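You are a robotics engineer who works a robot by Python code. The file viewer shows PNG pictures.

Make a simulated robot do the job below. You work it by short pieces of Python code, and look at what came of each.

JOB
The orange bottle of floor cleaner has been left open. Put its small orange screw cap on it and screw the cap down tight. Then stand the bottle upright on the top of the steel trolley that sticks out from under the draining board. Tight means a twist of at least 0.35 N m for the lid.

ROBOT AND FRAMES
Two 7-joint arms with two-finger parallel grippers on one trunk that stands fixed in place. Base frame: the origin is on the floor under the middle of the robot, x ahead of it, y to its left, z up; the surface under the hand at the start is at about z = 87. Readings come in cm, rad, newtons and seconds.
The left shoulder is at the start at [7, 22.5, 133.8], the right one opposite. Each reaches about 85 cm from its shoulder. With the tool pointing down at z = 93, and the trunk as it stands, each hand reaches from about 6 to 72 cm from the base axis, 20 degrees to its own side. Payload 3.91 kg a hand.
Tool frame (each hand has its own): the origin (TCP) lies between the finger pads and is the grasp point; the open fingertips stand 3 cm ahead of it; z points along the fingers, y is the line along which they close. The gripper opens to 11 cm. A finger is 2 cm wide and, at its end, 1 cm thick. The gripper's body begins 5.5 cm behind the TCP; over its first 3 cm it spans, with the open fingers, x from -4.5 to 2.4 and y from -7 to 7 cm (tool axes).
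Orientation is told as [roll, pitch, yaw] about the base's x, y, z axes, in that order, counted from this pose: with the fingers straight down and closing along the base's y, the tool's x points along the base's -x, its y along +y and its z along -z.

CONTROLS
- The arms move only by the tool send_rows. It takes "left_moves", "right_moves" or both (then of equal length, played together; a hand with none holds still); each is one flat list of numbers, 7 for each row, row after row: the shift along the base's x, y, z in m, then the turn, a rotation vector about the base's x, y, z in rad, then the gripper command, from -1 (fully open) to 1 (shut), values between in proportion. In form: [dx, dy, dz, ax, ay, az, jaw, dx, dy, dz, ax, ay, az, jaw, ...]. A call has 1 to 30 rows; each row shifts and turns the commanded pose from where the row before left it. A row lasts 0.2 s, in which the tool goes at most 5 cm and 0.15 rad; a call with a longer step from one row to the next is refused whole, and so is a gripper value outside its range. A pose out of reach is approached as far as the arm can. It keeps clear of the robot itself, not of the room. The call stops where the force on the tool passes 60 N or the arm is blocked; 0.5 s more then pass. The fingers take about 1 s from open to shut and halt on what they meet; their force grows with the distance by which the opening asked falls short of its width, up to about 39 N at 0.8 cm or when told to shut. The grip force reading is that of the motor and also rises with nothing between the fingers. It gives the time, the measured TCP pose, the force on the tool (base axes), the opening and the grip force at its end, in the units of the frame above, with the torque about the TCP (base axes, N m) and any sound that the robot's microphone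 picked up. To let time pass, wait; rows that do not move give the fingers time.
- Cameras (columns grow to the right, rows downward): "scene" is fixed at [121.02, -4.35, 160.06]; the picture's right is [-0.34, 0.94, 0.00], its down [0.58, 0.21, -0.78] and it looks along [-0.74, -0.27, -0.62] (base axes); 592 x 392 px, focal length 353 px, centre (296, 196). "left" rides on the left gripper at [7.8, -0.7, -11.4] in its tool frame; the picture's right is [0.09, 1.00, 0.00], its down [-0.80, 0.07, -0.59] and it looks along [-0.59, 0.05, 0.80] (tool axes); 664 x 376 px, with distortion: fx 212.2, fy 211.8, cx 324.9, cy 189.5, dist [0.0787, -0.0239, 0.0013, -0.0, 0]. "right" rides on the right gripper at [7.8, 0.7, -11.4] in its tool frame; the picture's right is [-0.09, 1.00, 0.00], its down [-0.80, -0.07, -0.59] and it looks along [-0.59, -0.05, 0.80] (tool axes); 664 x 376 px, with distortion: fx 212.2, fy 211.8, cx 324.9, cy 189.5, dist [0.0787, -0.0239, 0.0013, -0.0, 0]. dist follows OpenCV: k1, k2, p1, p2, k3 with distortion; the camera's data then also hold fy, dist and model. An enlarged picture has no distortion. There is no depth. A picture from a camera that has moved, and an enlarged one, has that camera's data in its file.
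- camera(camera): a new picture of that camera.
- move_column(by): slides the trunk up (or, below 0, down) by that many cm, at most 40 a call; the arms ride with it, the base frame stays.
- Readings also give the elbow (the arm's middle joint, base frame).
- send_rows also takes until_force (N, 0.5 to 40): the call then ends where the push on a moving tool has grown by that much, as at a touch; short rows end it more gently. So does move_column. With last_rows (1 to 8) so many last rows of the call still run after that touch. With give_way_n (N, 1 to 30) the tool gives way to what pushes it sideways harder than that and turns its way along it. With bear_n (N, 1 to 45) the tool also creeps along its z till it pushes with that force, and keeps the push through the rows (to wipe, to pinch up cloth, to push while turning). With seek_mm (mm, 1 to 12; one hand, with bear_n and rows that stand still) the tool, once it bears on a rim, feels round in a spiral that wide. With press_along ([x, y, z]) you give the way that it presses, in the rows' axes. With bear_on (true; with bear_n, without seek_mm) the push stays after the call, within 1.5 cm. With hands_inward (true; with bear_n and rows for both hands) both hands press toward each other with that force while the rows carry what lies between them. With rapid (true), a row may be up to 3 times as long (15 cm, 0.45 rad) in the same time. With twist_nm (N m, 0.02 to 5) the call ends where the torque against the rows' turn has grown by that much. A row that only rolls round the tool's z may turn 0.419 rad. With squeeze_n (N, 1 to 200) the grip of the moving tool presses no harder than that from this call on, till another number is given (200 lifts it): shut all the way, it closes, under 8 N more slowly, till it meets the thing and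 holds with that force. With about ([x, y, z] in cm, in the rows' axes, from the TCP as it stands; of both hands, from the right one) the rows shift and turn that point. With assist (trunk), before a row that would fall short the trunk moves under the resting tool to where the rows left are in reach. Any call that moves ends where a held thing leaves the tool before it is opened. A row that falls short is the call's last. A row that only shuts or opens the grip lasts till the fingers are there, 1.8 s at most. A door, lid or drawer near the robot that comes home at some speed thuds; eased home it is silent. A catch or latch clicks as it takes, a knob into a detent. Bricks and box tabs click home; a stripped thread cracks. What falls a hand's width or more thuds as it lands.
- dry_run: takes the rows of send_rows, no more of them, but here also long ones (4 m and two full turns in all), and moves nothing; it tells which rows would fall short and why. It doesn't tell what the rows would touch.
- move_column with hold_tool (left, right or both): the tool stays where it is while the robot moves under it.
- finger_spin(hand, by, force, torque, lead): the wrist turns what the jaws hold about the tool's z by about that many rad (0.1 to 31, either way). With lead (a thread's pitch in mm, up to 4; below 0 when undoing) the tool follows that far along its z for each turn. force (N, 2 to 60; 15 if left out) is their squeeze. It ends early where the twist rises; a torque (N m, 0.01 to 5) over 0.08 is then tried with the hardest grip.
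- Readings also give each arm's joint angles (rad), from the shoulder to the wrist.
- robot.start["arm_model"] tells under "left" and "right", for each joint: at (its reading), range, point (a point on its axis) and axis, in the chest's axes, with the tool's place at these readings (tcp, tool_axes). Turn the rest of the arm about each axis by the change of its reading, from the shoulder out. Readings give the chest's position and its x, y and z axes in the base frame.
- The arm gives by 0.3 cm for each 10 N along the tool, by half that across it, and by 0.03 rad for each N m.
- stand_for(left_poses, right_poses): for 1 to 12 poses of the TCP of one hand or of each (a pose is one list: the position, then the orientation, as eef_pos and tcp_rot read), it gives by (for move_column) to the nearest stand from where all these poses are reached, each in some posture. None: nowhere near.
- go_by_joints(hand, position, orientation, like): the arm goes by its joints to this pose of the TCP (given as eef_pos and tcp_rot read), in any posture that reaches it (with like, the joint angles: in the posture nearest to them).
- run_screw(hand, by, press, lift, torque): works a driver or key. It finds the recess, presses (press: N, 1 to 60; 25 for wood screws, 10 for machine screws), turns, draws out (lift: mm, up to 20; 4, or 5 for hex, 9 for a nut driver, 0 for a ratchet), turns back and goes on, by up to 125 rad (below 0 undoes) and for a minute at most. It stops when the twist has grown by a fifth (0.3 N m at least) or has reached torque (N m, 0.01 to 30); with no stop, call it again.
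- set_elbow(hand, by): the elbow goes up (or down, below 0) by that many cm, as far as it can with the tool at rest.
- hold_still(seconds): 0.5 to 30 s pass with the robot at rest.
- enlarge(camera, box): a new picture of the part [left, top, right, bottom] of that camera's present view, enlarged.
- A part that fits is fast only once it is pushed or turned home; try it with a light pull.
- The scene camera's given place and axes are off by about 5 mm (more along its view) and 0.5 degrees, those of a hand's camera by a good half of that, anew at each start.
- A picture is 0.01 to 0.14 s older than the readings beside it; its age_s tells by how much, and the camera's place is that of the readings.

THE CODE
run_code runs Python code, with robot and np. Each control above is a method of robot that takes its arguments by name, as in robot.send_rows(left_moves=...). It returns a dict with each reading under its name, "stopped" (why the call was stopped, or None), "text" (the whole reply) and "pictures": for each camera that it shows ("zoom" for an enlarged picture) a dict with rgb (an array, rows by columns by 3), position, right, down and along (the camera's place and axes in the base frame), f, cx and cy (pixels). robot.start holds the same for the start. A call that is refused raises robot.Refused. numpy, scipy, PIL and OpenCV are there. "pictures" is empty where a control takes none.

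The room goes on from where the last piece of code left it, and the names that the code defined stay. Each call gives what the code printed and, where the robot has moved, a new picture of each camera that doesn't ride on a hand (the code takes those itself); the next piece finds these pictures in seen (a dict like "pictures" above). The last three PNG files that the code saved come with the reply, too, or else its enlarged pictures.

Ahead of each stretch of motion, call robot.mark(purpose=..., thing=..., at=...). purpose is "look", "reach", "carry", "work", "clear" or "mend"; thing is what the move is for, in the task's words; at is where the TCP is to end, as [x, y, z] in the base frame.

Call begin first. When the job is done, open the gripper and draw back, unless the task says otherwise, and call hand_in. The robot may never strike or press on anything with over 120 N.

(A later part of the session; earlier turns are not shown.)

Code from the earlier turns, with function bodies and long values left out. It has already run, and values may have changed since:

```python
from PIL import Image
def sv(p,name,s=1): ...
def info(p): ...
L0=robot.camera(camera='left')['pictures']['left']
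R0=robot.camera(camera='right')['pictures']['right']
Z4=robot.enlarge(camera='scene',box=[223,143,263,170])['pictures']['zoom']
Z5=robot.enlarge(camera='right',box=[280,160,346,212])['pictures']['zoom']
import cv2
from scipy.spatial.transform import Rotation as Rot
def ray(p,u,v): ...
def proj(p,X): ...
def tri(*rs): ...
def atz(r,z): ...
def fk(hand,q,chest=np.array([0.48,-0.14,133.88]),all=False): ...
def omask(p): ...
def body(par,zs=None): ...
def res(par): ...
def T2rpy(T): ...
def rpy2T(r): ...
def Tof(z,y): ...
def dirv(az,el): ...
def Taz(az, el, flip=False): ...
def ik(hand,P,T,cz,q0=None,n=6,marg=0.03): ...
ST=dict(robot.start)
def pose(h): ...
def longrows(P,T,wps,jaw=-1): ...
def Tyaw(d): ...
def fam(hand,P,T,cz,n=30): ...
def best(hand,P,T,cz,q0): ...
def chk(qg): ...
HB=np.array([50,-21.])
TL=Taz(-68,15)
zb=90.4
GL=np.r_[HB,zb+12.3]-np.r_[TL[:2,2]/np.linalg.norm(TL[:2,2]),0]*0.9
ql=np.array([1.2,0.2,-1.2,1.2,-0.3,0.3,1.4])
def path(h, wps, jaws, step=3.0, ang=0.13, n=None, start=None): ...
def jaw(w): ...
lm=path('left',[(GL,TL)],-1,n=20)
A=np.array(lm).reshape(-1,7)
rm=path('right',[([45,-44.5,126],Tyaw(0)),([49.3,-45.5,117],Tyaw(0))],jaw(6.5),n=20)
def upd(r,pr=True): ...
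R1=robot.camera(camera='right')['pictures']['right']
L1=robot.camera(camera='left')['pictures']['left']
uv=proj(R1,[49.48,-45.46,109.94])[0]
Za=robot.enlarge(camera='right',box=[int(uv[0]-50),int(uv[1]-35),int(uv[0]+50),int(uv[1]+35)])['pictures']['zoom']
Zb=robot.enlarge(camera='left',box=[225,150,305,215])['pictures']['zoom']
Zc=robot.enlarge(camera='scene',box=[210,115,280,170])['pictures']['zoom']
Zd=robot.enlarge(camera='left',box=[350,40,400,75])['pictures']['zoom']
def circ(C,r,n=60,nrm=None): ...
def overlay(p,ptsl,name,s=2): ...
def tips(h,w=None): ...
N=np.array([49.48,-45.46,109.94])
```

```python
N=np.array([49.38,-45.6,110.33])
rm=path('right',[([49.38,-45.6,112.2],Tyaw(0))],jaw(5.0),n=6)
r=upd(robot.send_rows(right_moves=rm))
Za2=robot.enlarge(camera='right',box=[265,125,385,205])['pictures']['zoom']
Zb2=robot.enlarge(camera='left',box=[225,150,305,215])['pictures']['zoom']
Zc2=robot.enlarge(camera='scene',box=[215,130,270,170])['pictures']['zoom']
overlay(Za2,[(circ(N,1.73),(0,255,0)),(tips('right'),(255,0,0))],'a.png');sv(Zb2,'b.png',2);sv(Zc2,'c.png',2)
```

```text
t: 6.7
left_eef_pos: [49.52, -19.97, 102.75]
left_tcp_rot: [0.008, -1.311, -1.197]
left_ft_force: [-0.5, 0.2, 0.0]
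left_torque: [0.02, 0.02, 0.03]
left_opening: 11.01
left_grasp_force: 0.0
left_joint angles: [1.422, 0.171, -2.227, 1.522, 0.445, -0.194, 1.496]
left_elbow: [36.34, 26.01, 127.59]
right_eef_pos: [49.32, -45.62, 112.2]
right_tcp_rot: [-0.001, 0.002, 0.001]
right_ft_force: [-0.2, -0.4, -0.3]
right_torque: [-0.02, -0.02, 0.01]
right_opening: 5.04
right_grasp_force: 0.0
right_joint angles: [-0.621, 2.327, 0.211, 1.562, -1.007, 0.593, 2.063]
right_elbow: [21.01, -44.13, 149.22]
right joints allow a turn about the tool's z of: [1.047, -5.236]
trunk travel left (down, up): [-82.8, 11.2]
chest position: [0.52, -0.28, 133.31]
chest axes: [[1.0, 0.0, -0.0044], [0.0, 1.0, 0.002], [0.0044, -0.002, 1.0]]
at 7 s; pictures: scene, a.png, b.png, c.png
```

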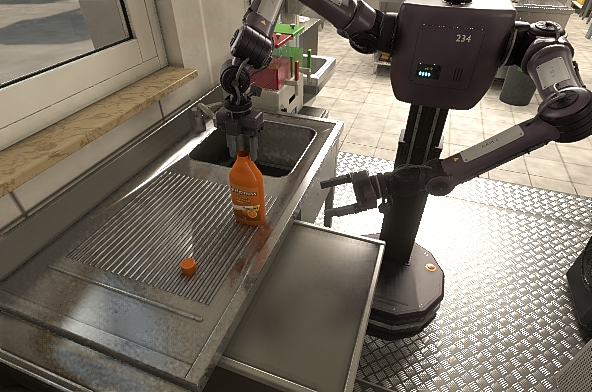

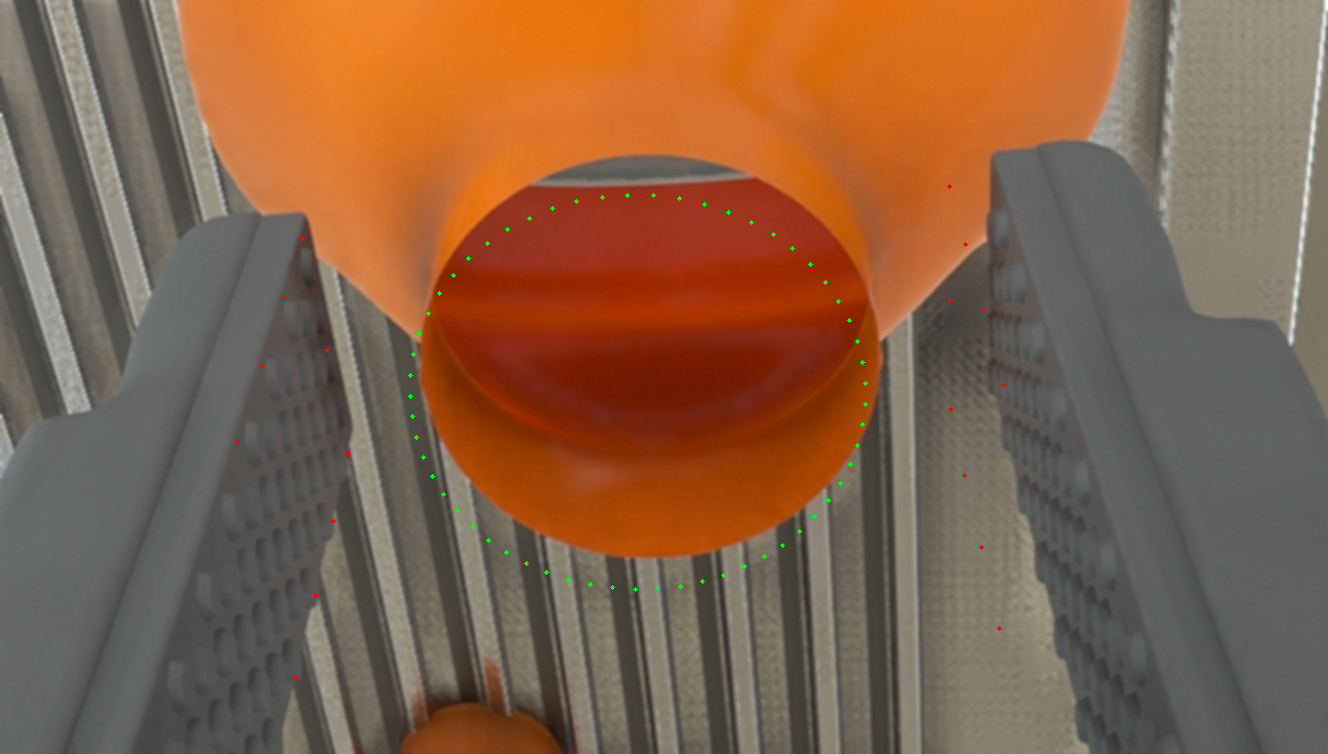

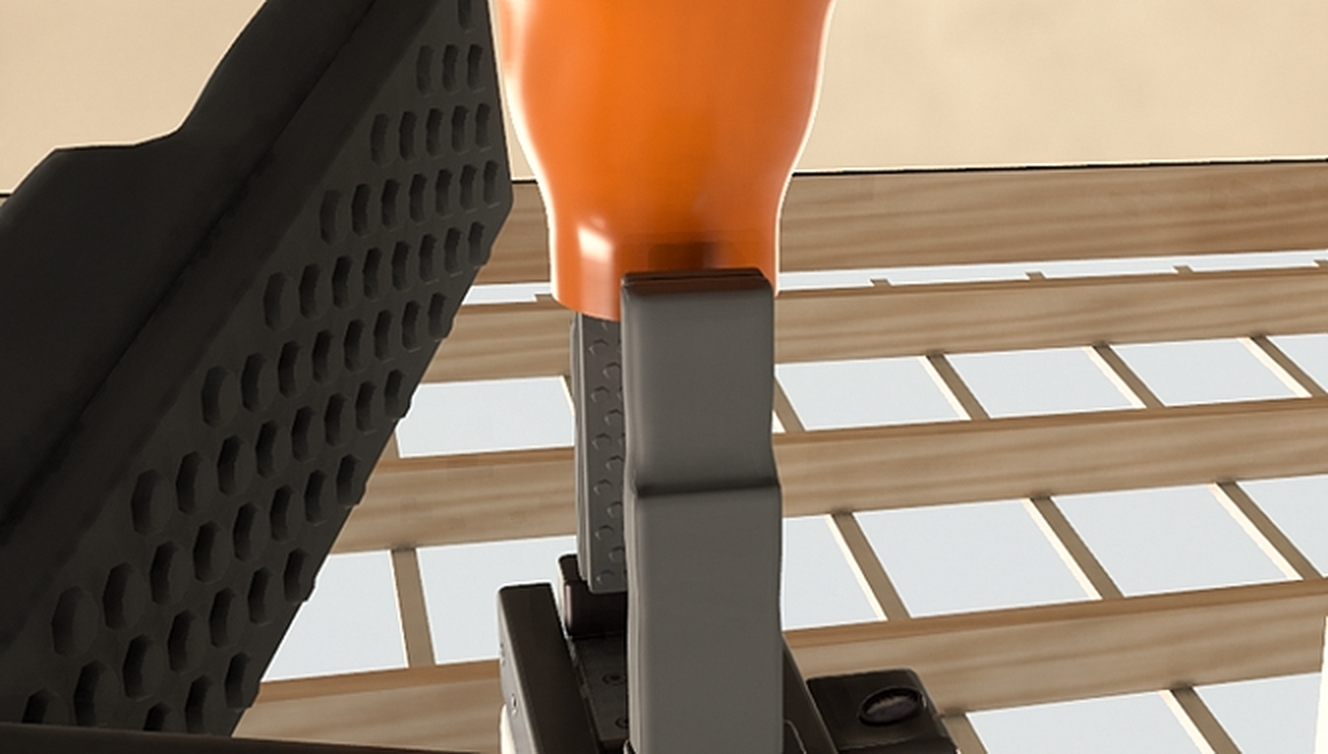

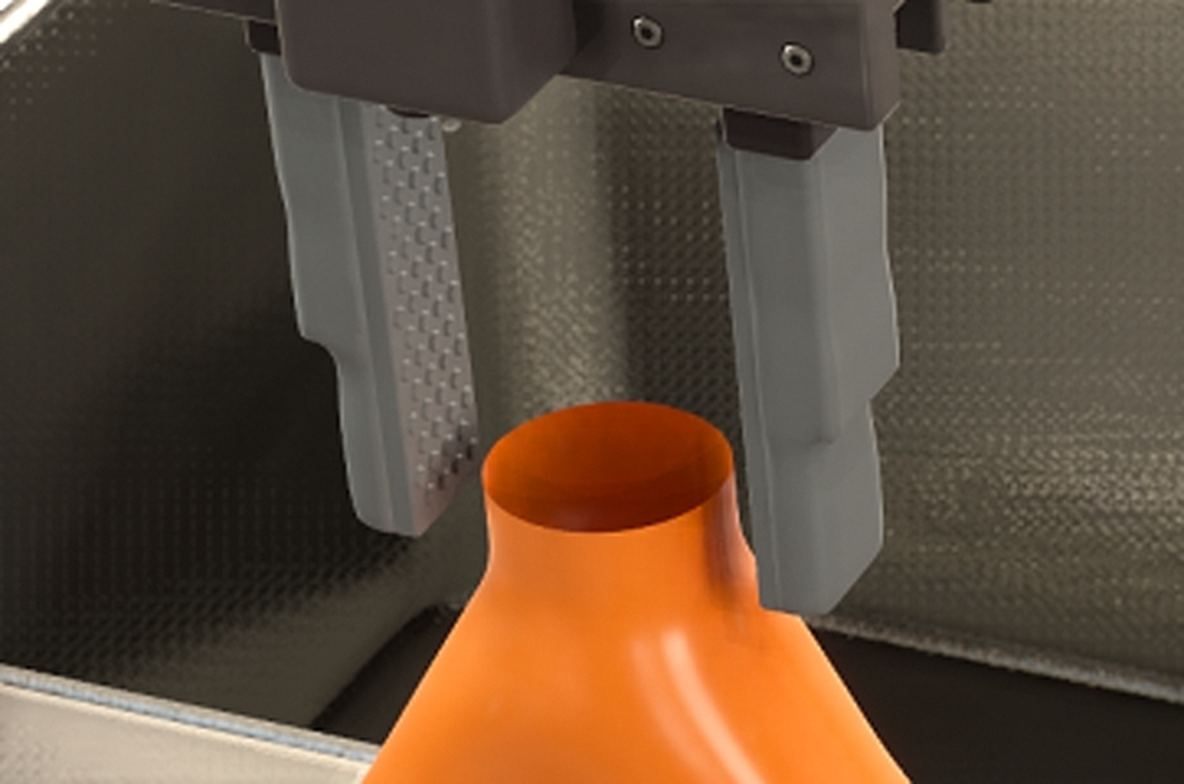

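```python
r=upd(robot.send_rows(right_moves=[0,0,0,0,0,0,1.0]))
Za3=robot.enlarge(camera='right',box=[265,125,385,205])['pictures']['zoom']
Zc3=robot.enlarge(camera='scene',box=[215,130,270,170])['pictures']['zoom']
sv(Za3,'a.png',2);sv(Zc3,'c.png',2)
```

```text
t: 7.9
left_eef_pos: [49.51, -19.98, 102.75]
left_tcp_rot: [0.008, -1.311, -1.199]
left_ft_force: [0.1, -0.7, 0.1]
left_mean force: [-0.06, -0.07, -0.11]
left_torque: [-0.03, -0.02, -0.01]
left_opening: 11.01
left_grasp_force: 0.0
left_joint angles: [1.422, 0.171, -2.227, 1.522, 0.447, -0.194, 1.496]
left_elbow: [36.34, 26.01, 127.59]
right_eef_pos: [49.32, -45.63, 112.17]
right_tcp_rot: [0.001, 0.002, 0.001]
right_ft_force: [0.2, -1.3, 0.3]
right_mean force: [0.1, -0.74, 0.33]
right_torque: [0.01, -0.01, 0.02]
right_opening: 3.49
right_grasp_force: 39.1
right_joint angles: [-0.623, 2.327, 0.211, 1.559, -1.007, 0.595, 2.063]
right_elbow: [21.02, -43.8, 149.13]
right joints allow a turn about the tool's z of: [1.047, -5.236]
trunk travel left (down, up): [-82.8, 11.2]
chest position: [0.5, -0.3, 133.31]
chest axes: [[1.0, -0.0001, -0.0043], [0.0001, 1.0, 0.0021], [0.0043, -0.0021, 1.0]]
at 8 s; pictures: scene, a.png, c.png
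```

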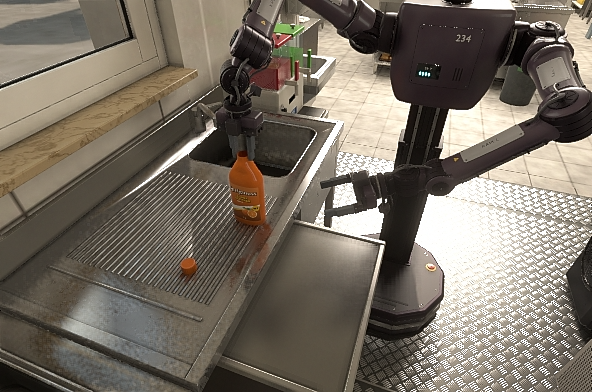

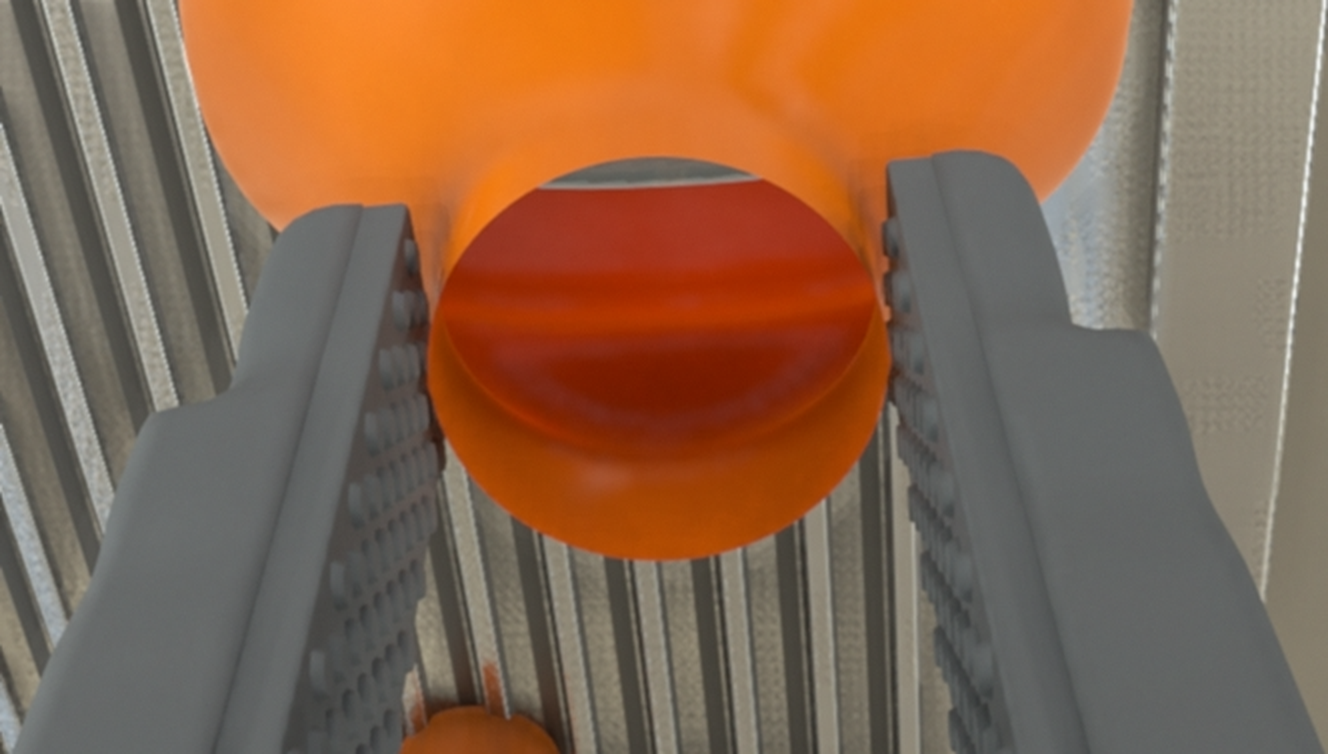

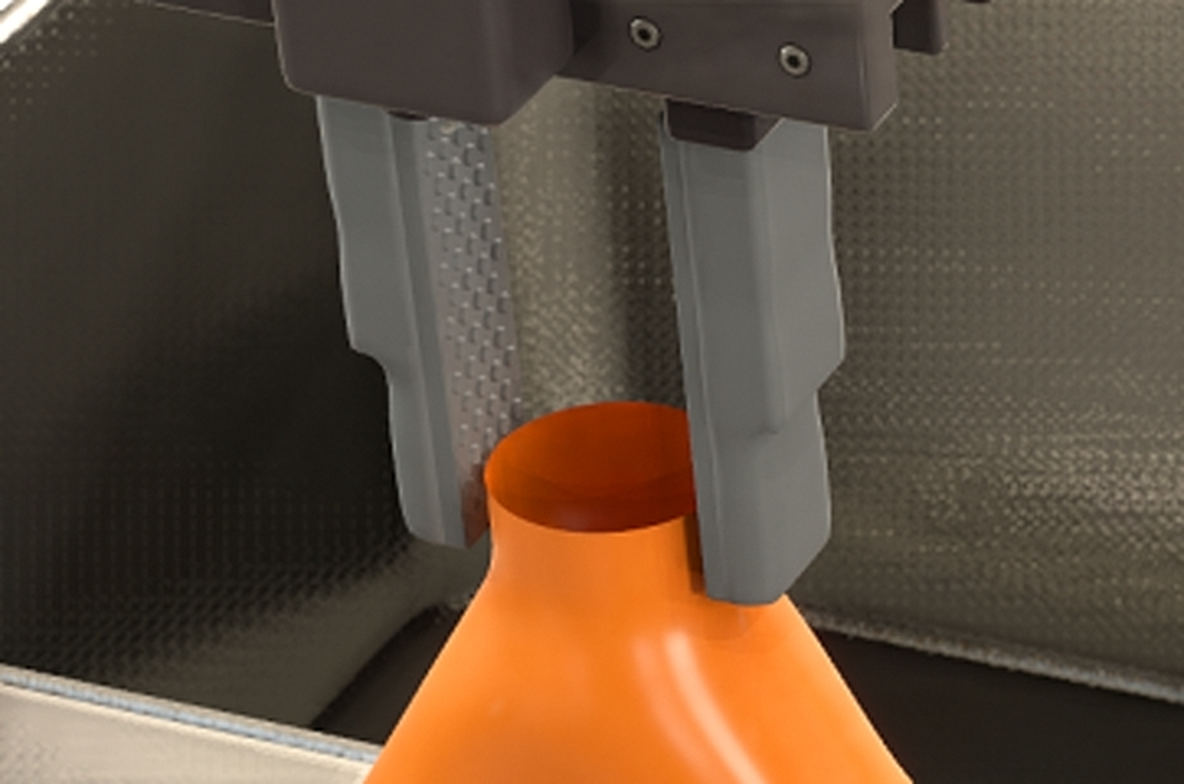

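```python
robot.mark(purpose='carry',thing='orange bottle of floor cleaner, to the left hand',at=[49.85,-20.8,115.5])
rm=path('right',[([49.32,-45.63,115.7],Tyaw(0))],1.0,n=6)
r=upd(robot.send_rows(right_moves=rm))
Za4=robot.enlarge(camera='right',box=[265,125,385,205])['pictures']['zoom']
L2=robot.camera(camera='left')['pictures']['left']
Zc4=robot.enlarge(camera='scene',box=[195,125,305,235])['pictures']['zoom']
sv(Za4,'a.png',2);sv(L2,'b.png',2);sv(Zc4,'c.png',2)
```

```text
t: 10.2
left_eef_pos: [49.46, -20.03, 102.69]
left_tcp_rot: [0.006, -1.311, -1.197]
left_ft_force: [0.4, -0.4, -0.4]
left_torque: [-0.03, -0.01, -0.01]
left_opening: 11.01
left_grasp_force: 0.2
left_joint angles: [1.422, 0.171, -2.227, 1.525, 0.447, -0.194, 1.494]
left_elbow: [36.28, 26.31, 127.63]
right_eef_pos: [49.24, -45.49, 115.69]
right_tcp_rot: [0.003, 0.006, 0.001]
right_ft_force: [0.0, 0.3, -9.7]
right_torque: [0.01, 0.03, 0.0]
right_opening: 3.49
right_grasp_force: 39.6
right_joint angles: [-0.548, 2.353, 0.201, 1.555, -1.07, 0.653, 2.032]
right_elbow: [19.89, -43.31, 150.4]
right joints allow a turn about the tool's z of: [1.047, -5.236]
trunk travel left (down, up): [-82.8, 11.2]
chest position: [0.68, -0.42, 133.32]
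chest axes: [[1.0, 0.0, -0.0051], [0.0, 1.0, 0.0027], [0.0051, -0.0027, 1.0]]
at 10 s; pictures: scene, a.png, b.png, c.png
```

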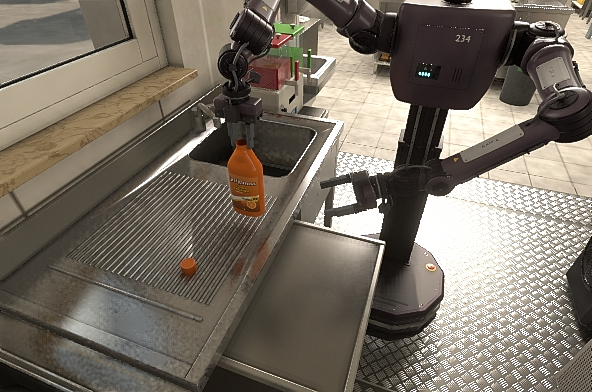

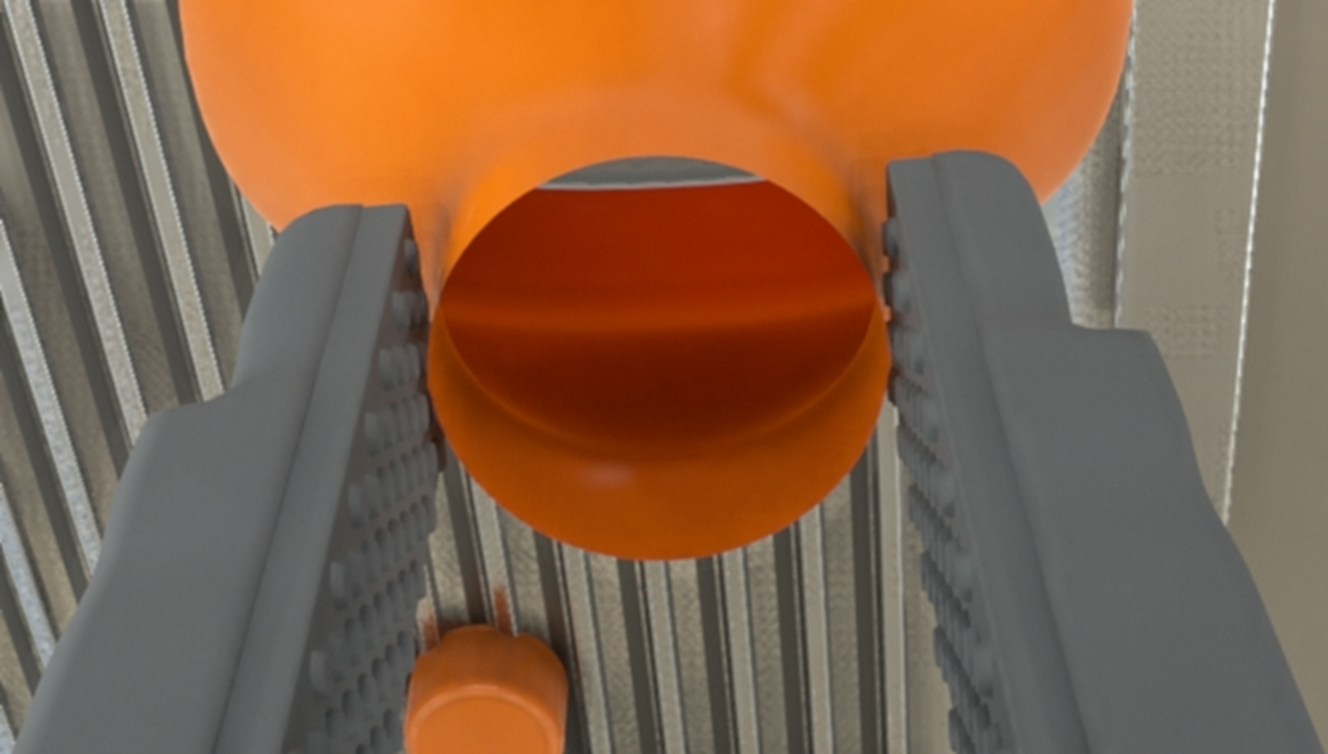

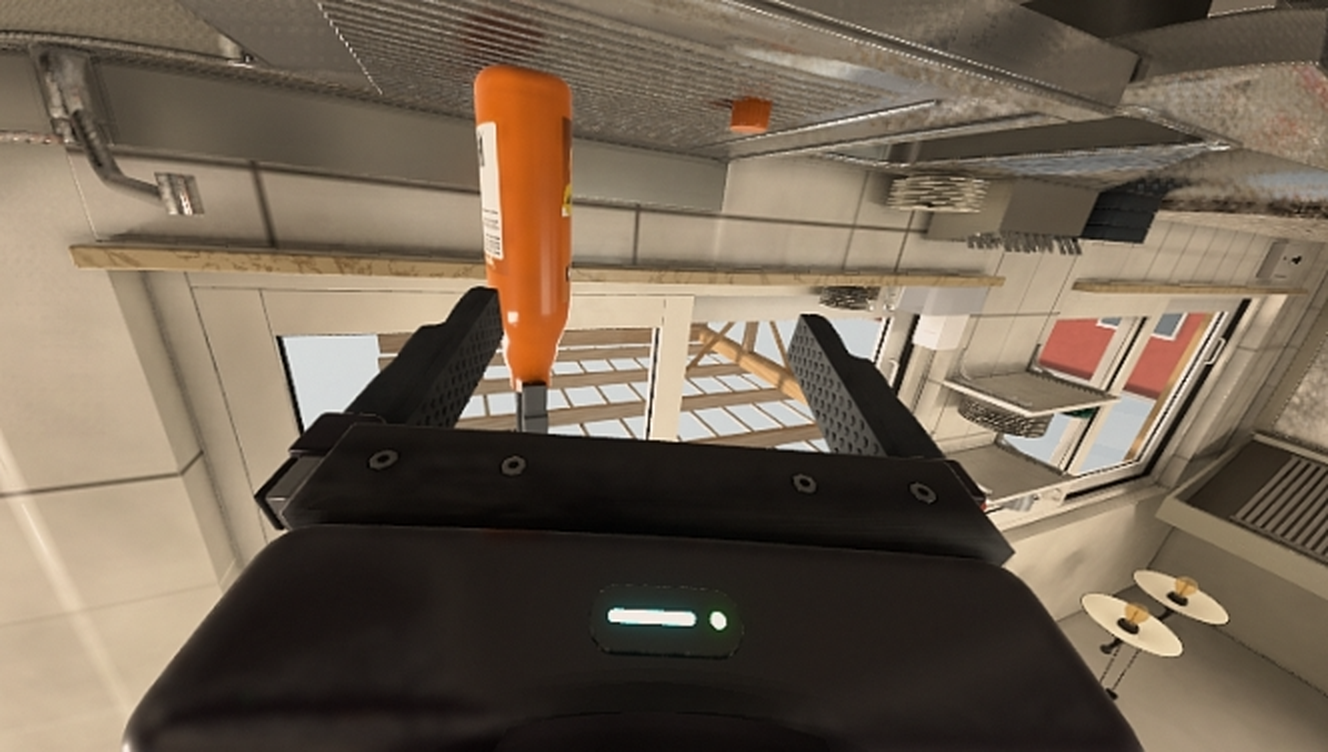

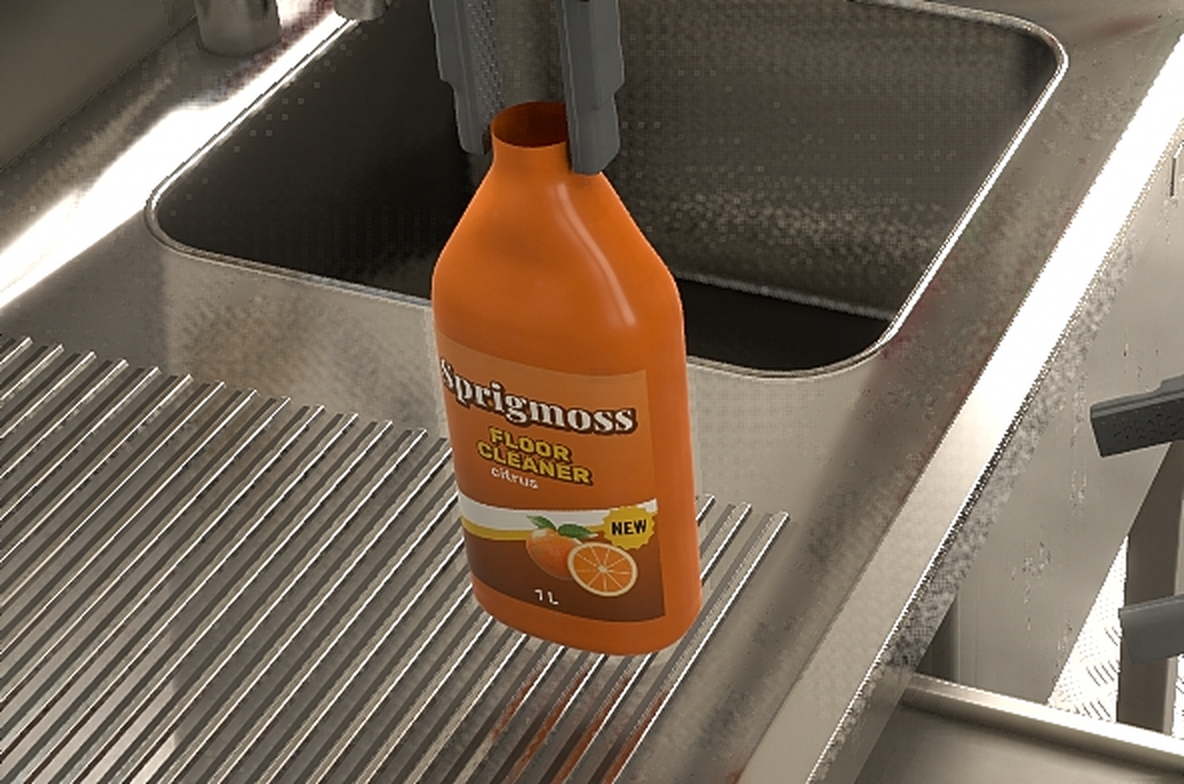

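```python
PL,TLm=pose('left');azL=np.arctan2(TLm[1,2],TLm[0,2]);uL=np.array([np.cos(azL),np.sin(azL),0]);print(np.degrees(azL))
B=PL+uL*1.2;B[2]=115.7
yw=np.degrees(azL)+92.9
rm=path('right',[(B+uL*9,Tyaw(yw*0.95)),(B,Tyaw(yw))],1.0,n=18)
d=robot.dry_run(right_moves=rm);print(d['text'])
if 'every row' in d['text']:
    r=upd(robot.send_rows(right_moves=rm))
    L3=robot.camera(camera='left')['pictures']['left'];R3=robot.camera(camera='right')['pictures']['right']
    Zc5=robot.enlarge(camera='scene',box=[280,130,410,260])['pictures']['zoom']
    sv(R3,'a.png',2);sv(L3,'b.png',2);sv(Zc5,'c.png',2)
```

```text
-68.22733684738559
every row is in reach
t: 14.2
left_eef_pos: [49.48, -20.0, 102.68]
left_tcp_rot: [0.006, -1.311, -1.197]
left_ft_force: [-0.5, -0.2, 0.5]
left_torque: [-0.01, 0.0, -0.03]
left_opening: 11.01
left_grasp_force: 0.1
left_joint angles: [1.422, 0.169, -2.225, 1.522, 0.445, -0.195, 1.494]
left_elbow: [36.26, 26.08, 127.47]
right_eef_pos: [50.03, -21.16, 115.77]
right_tcp_rot: [-0.001, -0.008, 0.423]
right_ft_force: [0.6, -0.2, -8.6]
right_torque: [0.01, 0.04, 0.0]
right_opening: 3.48
right_grasp_force: 39.5
right_joint angles: [-0.808, 2.536, 0.808, 1.787, -1.166, 0.524, 2.201]
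right_elbow: [26.54, -38.47, 149.98]
right joints allow a turn about the tool's z of: [0.873, -5.061]
trunk travel left (down, up): [-82.8, 11.2]
chest position: [0.69, -0.14, 133.26]
chest axes: [[1.0, 0.0, -0.0054], [0.0, 1.0, 0.0014], [0.0054, -0.0014, 1.0]]
at 14 s; pictures: scene, a.png, b.png, c.png
```

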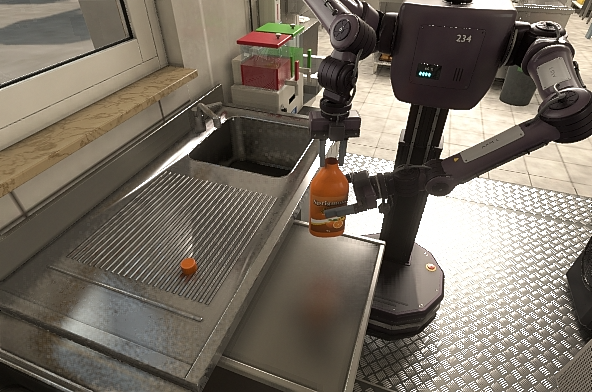

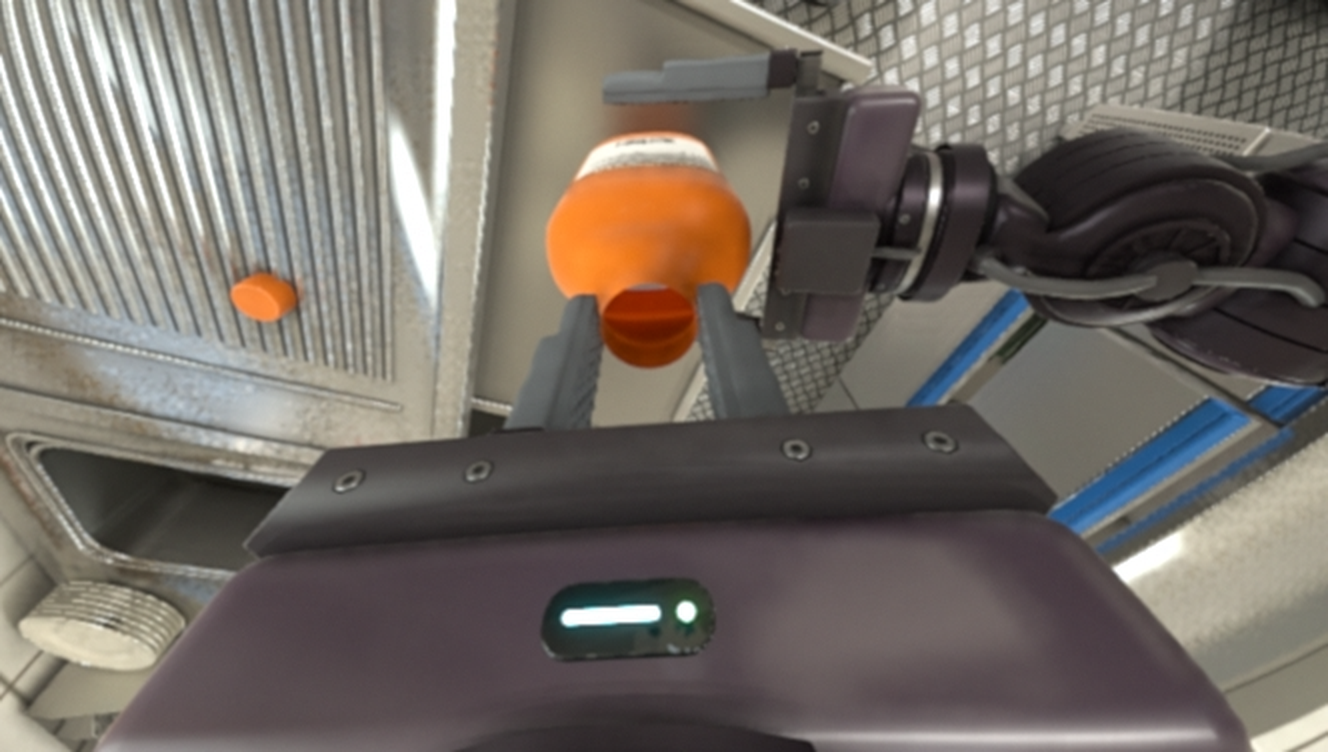

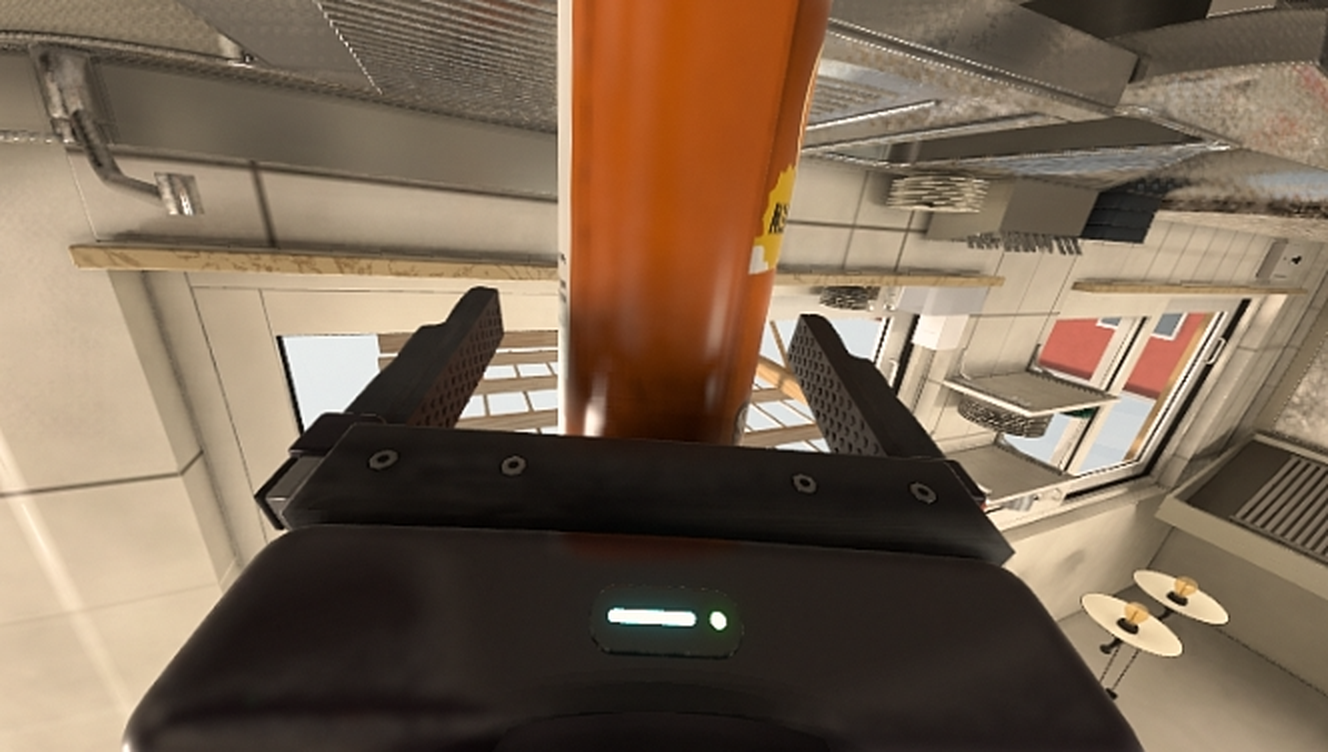

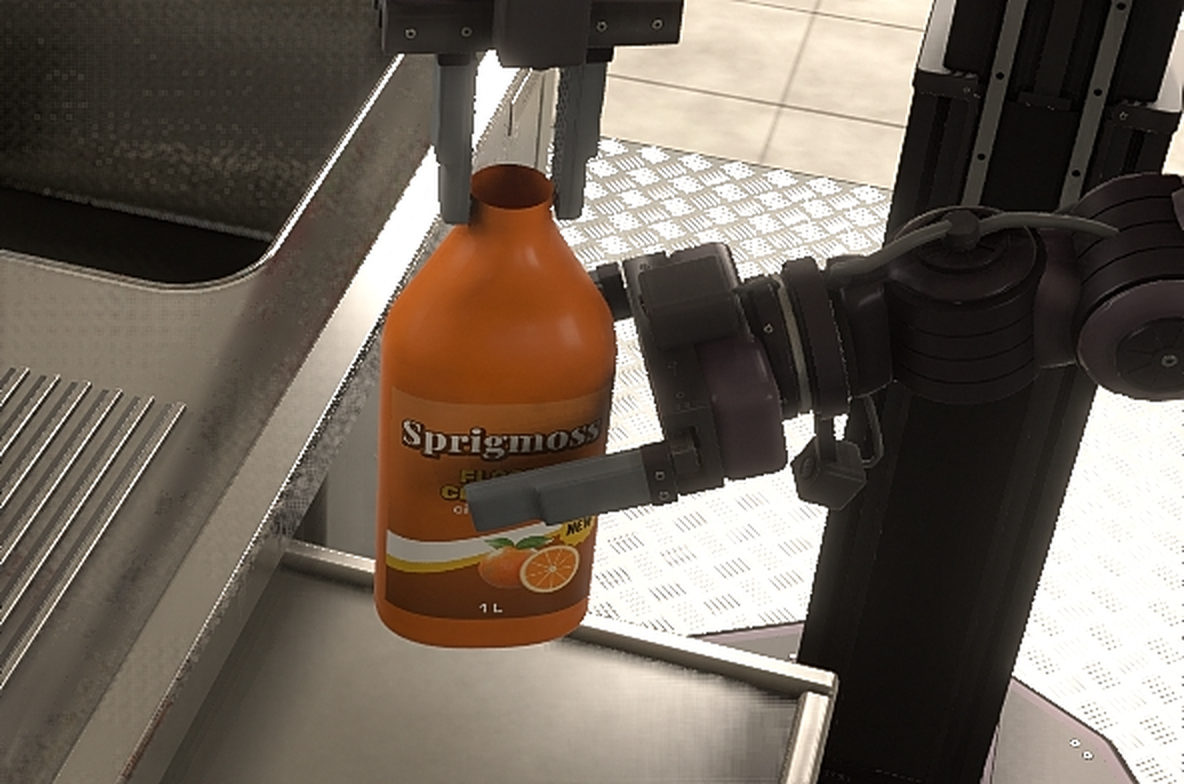

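```python
robot.mark(purpose='reach',thing='orange bottle of floor cleaner (left hand takes it)',at=[49.5,-20.0,102.7])
r=upd(robot.send_rows(left_moves=[0,0,0,0,0,0,1.0]))
L4=robot.camera(camera='left')['pictures']['left'];R4=robot.camera(camera='right')['pictures']['right']
Zc6=robot.enlarge(camera='scene',box=[280,130,410,260])['pictures']['zoom']
sv(R4,'a.png',2);sv(L4,'b.png',2);sv(Zc6,'c.png',2)
```

```text
t: 15.6
left_eef_pos: [49.57, -19.96, 102.58]
left_tcp_rot: [-0.013, -1.307, -1.18]
left_ft_force: [1.7, 0.5, -0.2]
left_mean force: [1.02, 0.23, 0.03]
left_torque: [-0.08, 0.2, -0.04]
left_opening: 6.14
left_grasp_force: 39.1
left_joint angles: [1.421, 0.171, -2.222, 1.524, 0.438, -0.194, 1.497]
left_elbow: [36.04, 26.08, 127.59]
right_eef_pos: [50.01, -21.18, 115.81]
right_tcp_rot: [0.001, -0.008, 0.423]
right_ft_force: [-1.3, -1.0, -7.7]
right_mean force: [-0.76, -0.08, -8.75]
right_torque: [0.03, 0.02, 0.01]
right_opening: 3.45
right_grasp_force: 38.5
right_joint angles: [-0.808, 2.534, 0.808, 1.787, -1.166, 0.525, 2.199]
right_elbow: [26.54, -38.47, 149.98]
left joints allow a turn about the tool's z of: [4.712, -2.793]
trunk travel left (down, up): [-82.8, 11.2]
chest position: [0.69, -0.16, 133.26]
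chest axes: [[1.0, 0.0, -0.0054], [0.0, 1.0, 0.0015], [0.0054, -0.0015, 1.0]]
at 16 s; pictures: scene, a.png, b.png, c.png
```

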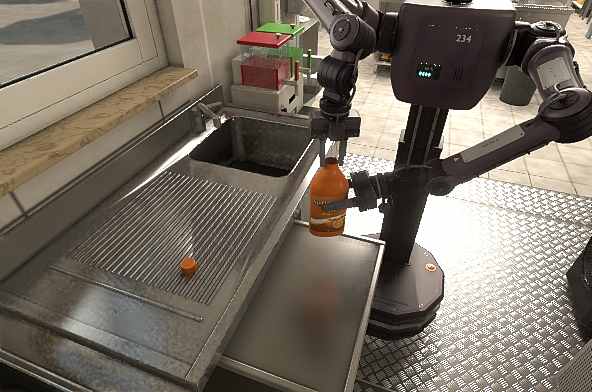

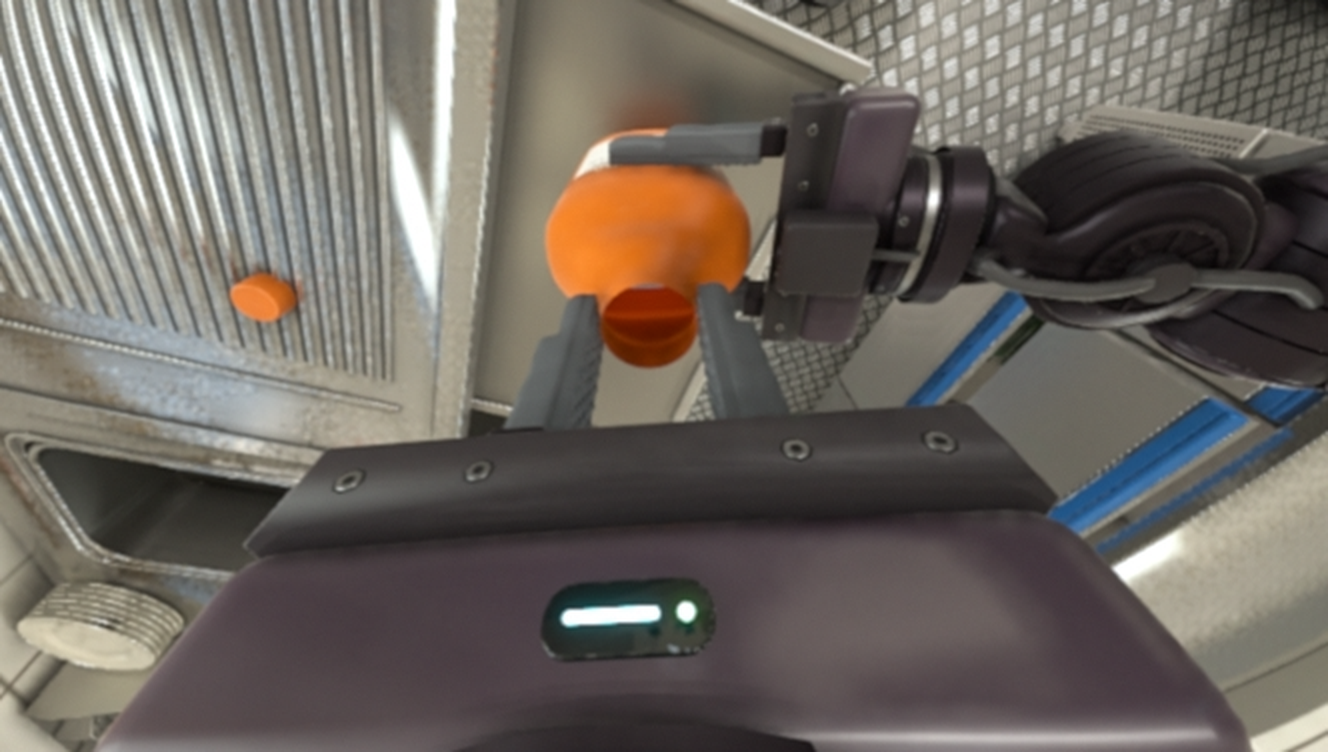

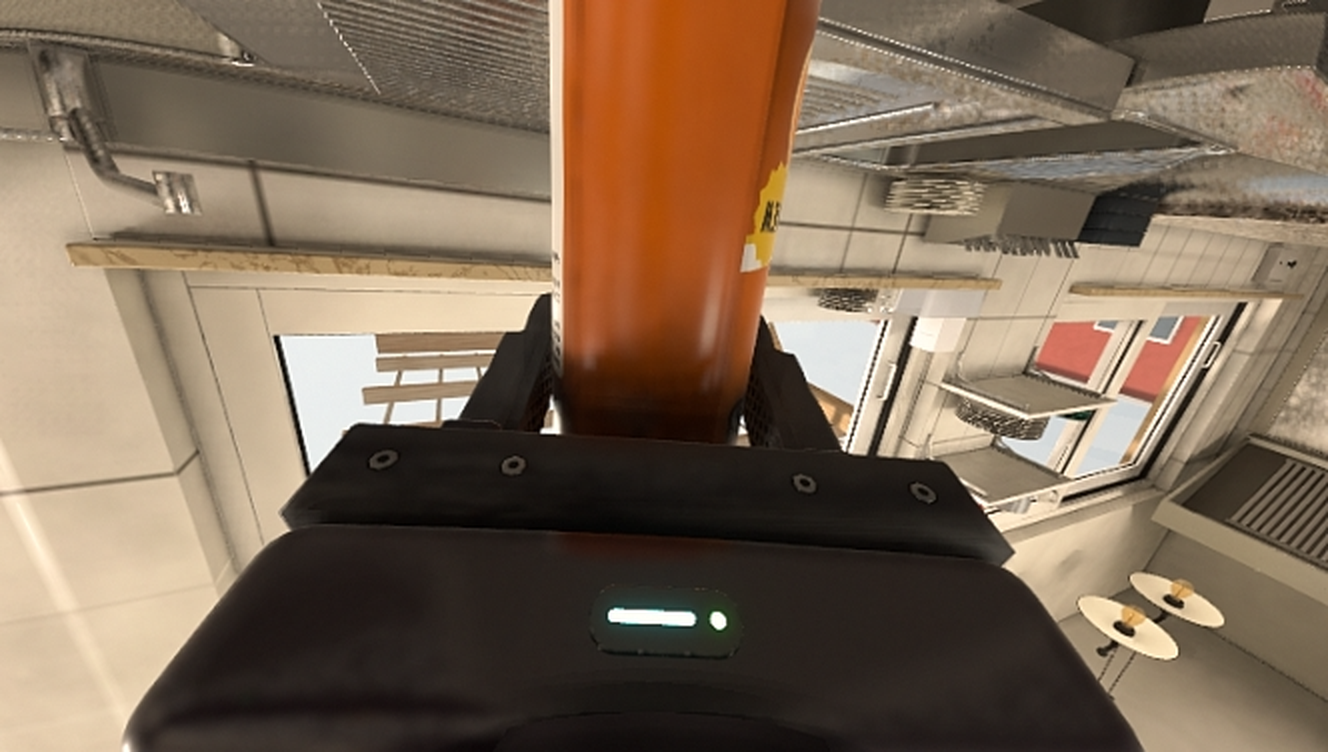

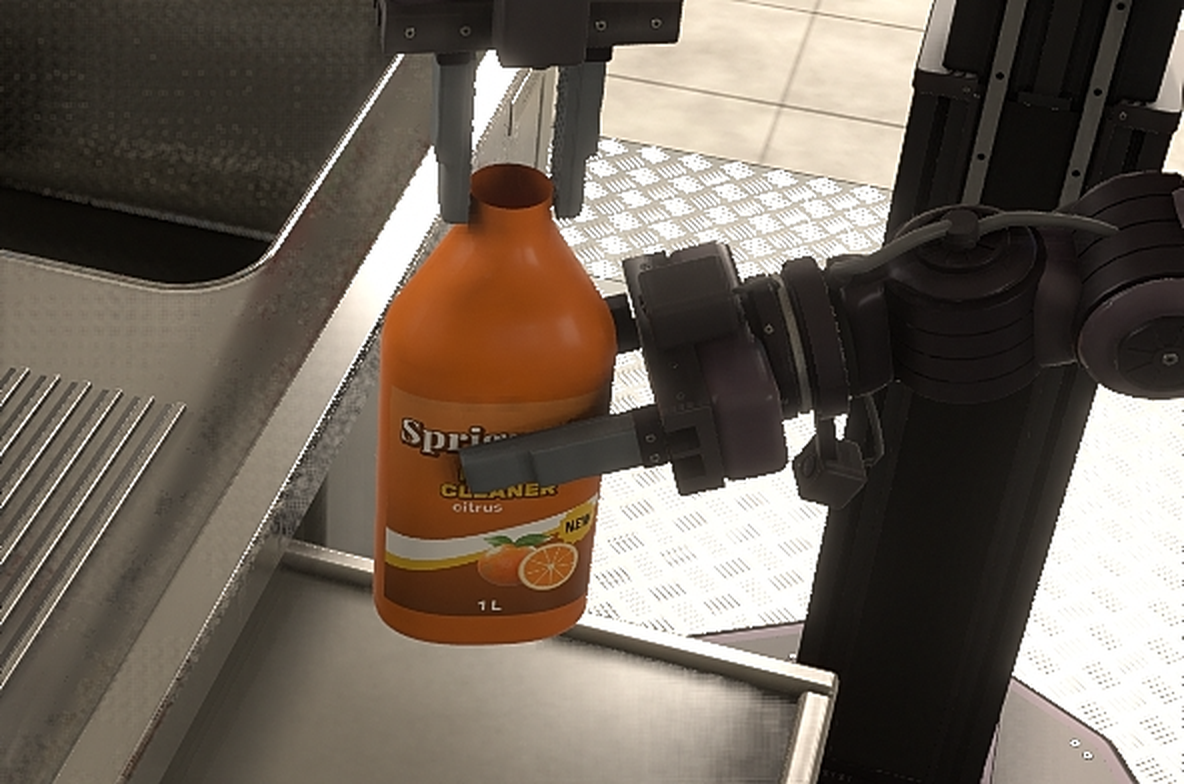

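```python
PR,TR=pose('right');PL,TLm=pose('left')
Nw=PR+TR@np.array([-0.06,0,1.84]);N_L=TLm.T@(Nw-PL);up_L=TLm.T@np.array([0,0,1.]);print(Nw,N_L)
uv=proj(R4,[73.1,-51.8,89.3])[0]
Ze=robot.enlarge(camera='right',box=[int(uv[0]-35),int(uv[1]-20),int(uv[0]+35),int(uv[1]+20)])['pictures']['zoom']
Zf=robot.enlarge(camera='scene',box=[295,140,365,186])['pictures']['zoom']
sv(Ze,'a.png',2);sv(Zd,'b.png',2);overlay(Zf,[(circ(Nw,1.73),(0,255,0)),(tips('right'),(255,0,0))],'c.png')
for dzz in (7,9,11,14):
  for el in(45,50,55,60):
    T=Taz(-24,el);P=np.array([73.1,-51.8,88.5+dzz])-T[:,2]*1.8
    d=robot.dry_run(right_moves=longrows(*pose('right'),[([52,-30,120],Tyaw(0)),(P,T)]));print(dzz,el,d['text'][30:220],best('right',P,T,133.3,np.array([1.5,.6,-1.9,.6,-.8,0,2]))[2])
```

```text
[ 50.07737708 -21.14765063 113.97053979] [-1.13332319e+01 -5.68597843e-03 -1.72341686e+00]
7 45 ow 2 (row 2: joint 1, 2 at its end (1 is at the shoulder); short by 8.2 cm and 0.192 rad; another posture of the arm reaches the last pose; with assist the robot looks for a place from which [ 1.08  0.8  -1.27  0.76 -0.49 -0.34  1.66]
7 50 ow 2 (row 2: joint 1, 2 at its end (1 is at the shoulder); short by 8.7 cm and 0.192 rad; another posture of the arm reaches the last pose; with assist the robot looks for a place from which [ 1.26  0.73 -1.61  0.64 -0.58 -0.17  1.87]
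7 55 ow 2 (row 2: joint 1, 2 at its end (1 is at the shoulder); short by 9.7 cm and 0.192 rad; another posture of the arm reaches the last pose; with assist the robot looks for a place from which [ 1.37  0.61 -1.92  0.47 -0.63  0.07  2.06]
7 60 ow 2 (row 2: joint 1, 2 at its end (1 is at the shoulder); short by 10.9 cm and 0.192 rad; another posture of the arm reaches the last pose; with assist the robot looks for a place from whic [ 1.38  0.45 -2.37  0.24 -0.55  0.45  2.37]
9 45 ow 2 (row 2: joint 1, 2 at its end (1 is at the shoulder); short by 6.6 cm and 0.157 rad; another posture of the arm reaches the last pose; with assist the robot looks for a place from which [ 1.11  0.83 -1.28  0.82 -0.53 -0.37  1.68]
9 50 ow 2 (row 2: joint 1, 2 at its end (1 is at the shoulder); short by 7.2 cm and 0.157 rad; another posture of the arm reaches the last pose; with assist the robot looks for a place from which [ 1.29  0.77 -1.57  0.7  -0.63 -0.21  1.86]
9 55 ow 2 (row 2: joint 1, 2 at its end (1 is at the shoulder); short by 8.0 cm and 0.157 rad; another posture of the arm reaches the last pose; with assist the robot looks for a place from which [ 1.4   0.66 -1.84  0.54 -0.69  0.01  2.  ]
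9 60 ow 2 (row 2: joint 1, 2 at its end (1 is at the shoulder); short by 9.4 cm and 0.175 rad; another posture of the arm reaches the last pose; with assist the robot looks for a place from which [ 1.43  0.5  -2.24  0.32 -0.66  0.36  2.23]
11 45 ow 2 (row 2: joint 1, 2 at its end (1 is at the shoulder); short by 5.0 cm and 0.122 rad; another posture of the arm reaches the last pose; with assist the robot looks for a place from which [ 1.17  0.86 -1.32  0.86 -0.57 -0.37  1.72]
11 50 ow 2 (row 2: joint 1, 2 at its end (1 is at the shoulder); short by 5.7 cm and 0.14 rad; another posture of the arm reaches the last pose; with assist the robot looks for a place from which  [ 1.32  0.8  -1.57  0.75 -0.67 -0.22  1.86]
11 55 ow 2 (row 2: joint 1, 2 at its end (1 is at the shoulder); short by 6.6 cm and 0.14 rad; another posture of the arm reaches the last pose; with assist the robot looks for a place from which  [ 1.43  0.69 -1.8   0.59 -0.74 -0.03  1.97]
11 60 ow 2 (row 2: joint 1, 2 at its end (1 is at the shoulder); short by 7.8 cm and 0.14 rad; another posture of the arm reaches the last pose; with assist the robot looks for a place from which  [ 1.48  0.54 -2.14  0.37 -0.73  0.29  2.15]
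14 45 ow 2 (row 2: joint 1, 2 at its end (1 is at the shoulder); short by 2.7 cm and 0.07 rad; another posture of the arm reaches the last pose; with assist the robot looks for a place from which  [ 1.27  0.9  -1.41  0.92 -0.63 -0.36  1.8 ]
14 50 ow 2 (row 2: joint 1, 2 at its end (1 is at the shoulder); short by 3.3 cm and 0.087 rad; another posture of the arm reaches the last pose; with assist the robot looks for a place from which [ 1.4   0.83 -1.6   0.8  -0.73 -0.23  1.9 ]
14 55 ow 2 (row 2: joint 1, 2 at its end (1 is at the shoulder); short by 4.4 cm and 0.105 rad; another posture of the arm reaches the last pose; with assist the robot looks for a place from which [ 1.49  0.73 -1.78  0.65 -0.8  -0.06  1.96]
14 60 ow 2 (row 2: joint 1, 2 at its end (1 is at the shoulder); short by 6.0 cm and 0.105 rad; another posture of the arm reaches the last pose; with assist the robot looks for a place from which [ 1.54  0.58 -2.06  0.43 -0.82  0.23  2.08]
at 16 s; pictures: scene, a.png, b.png, c.png
```

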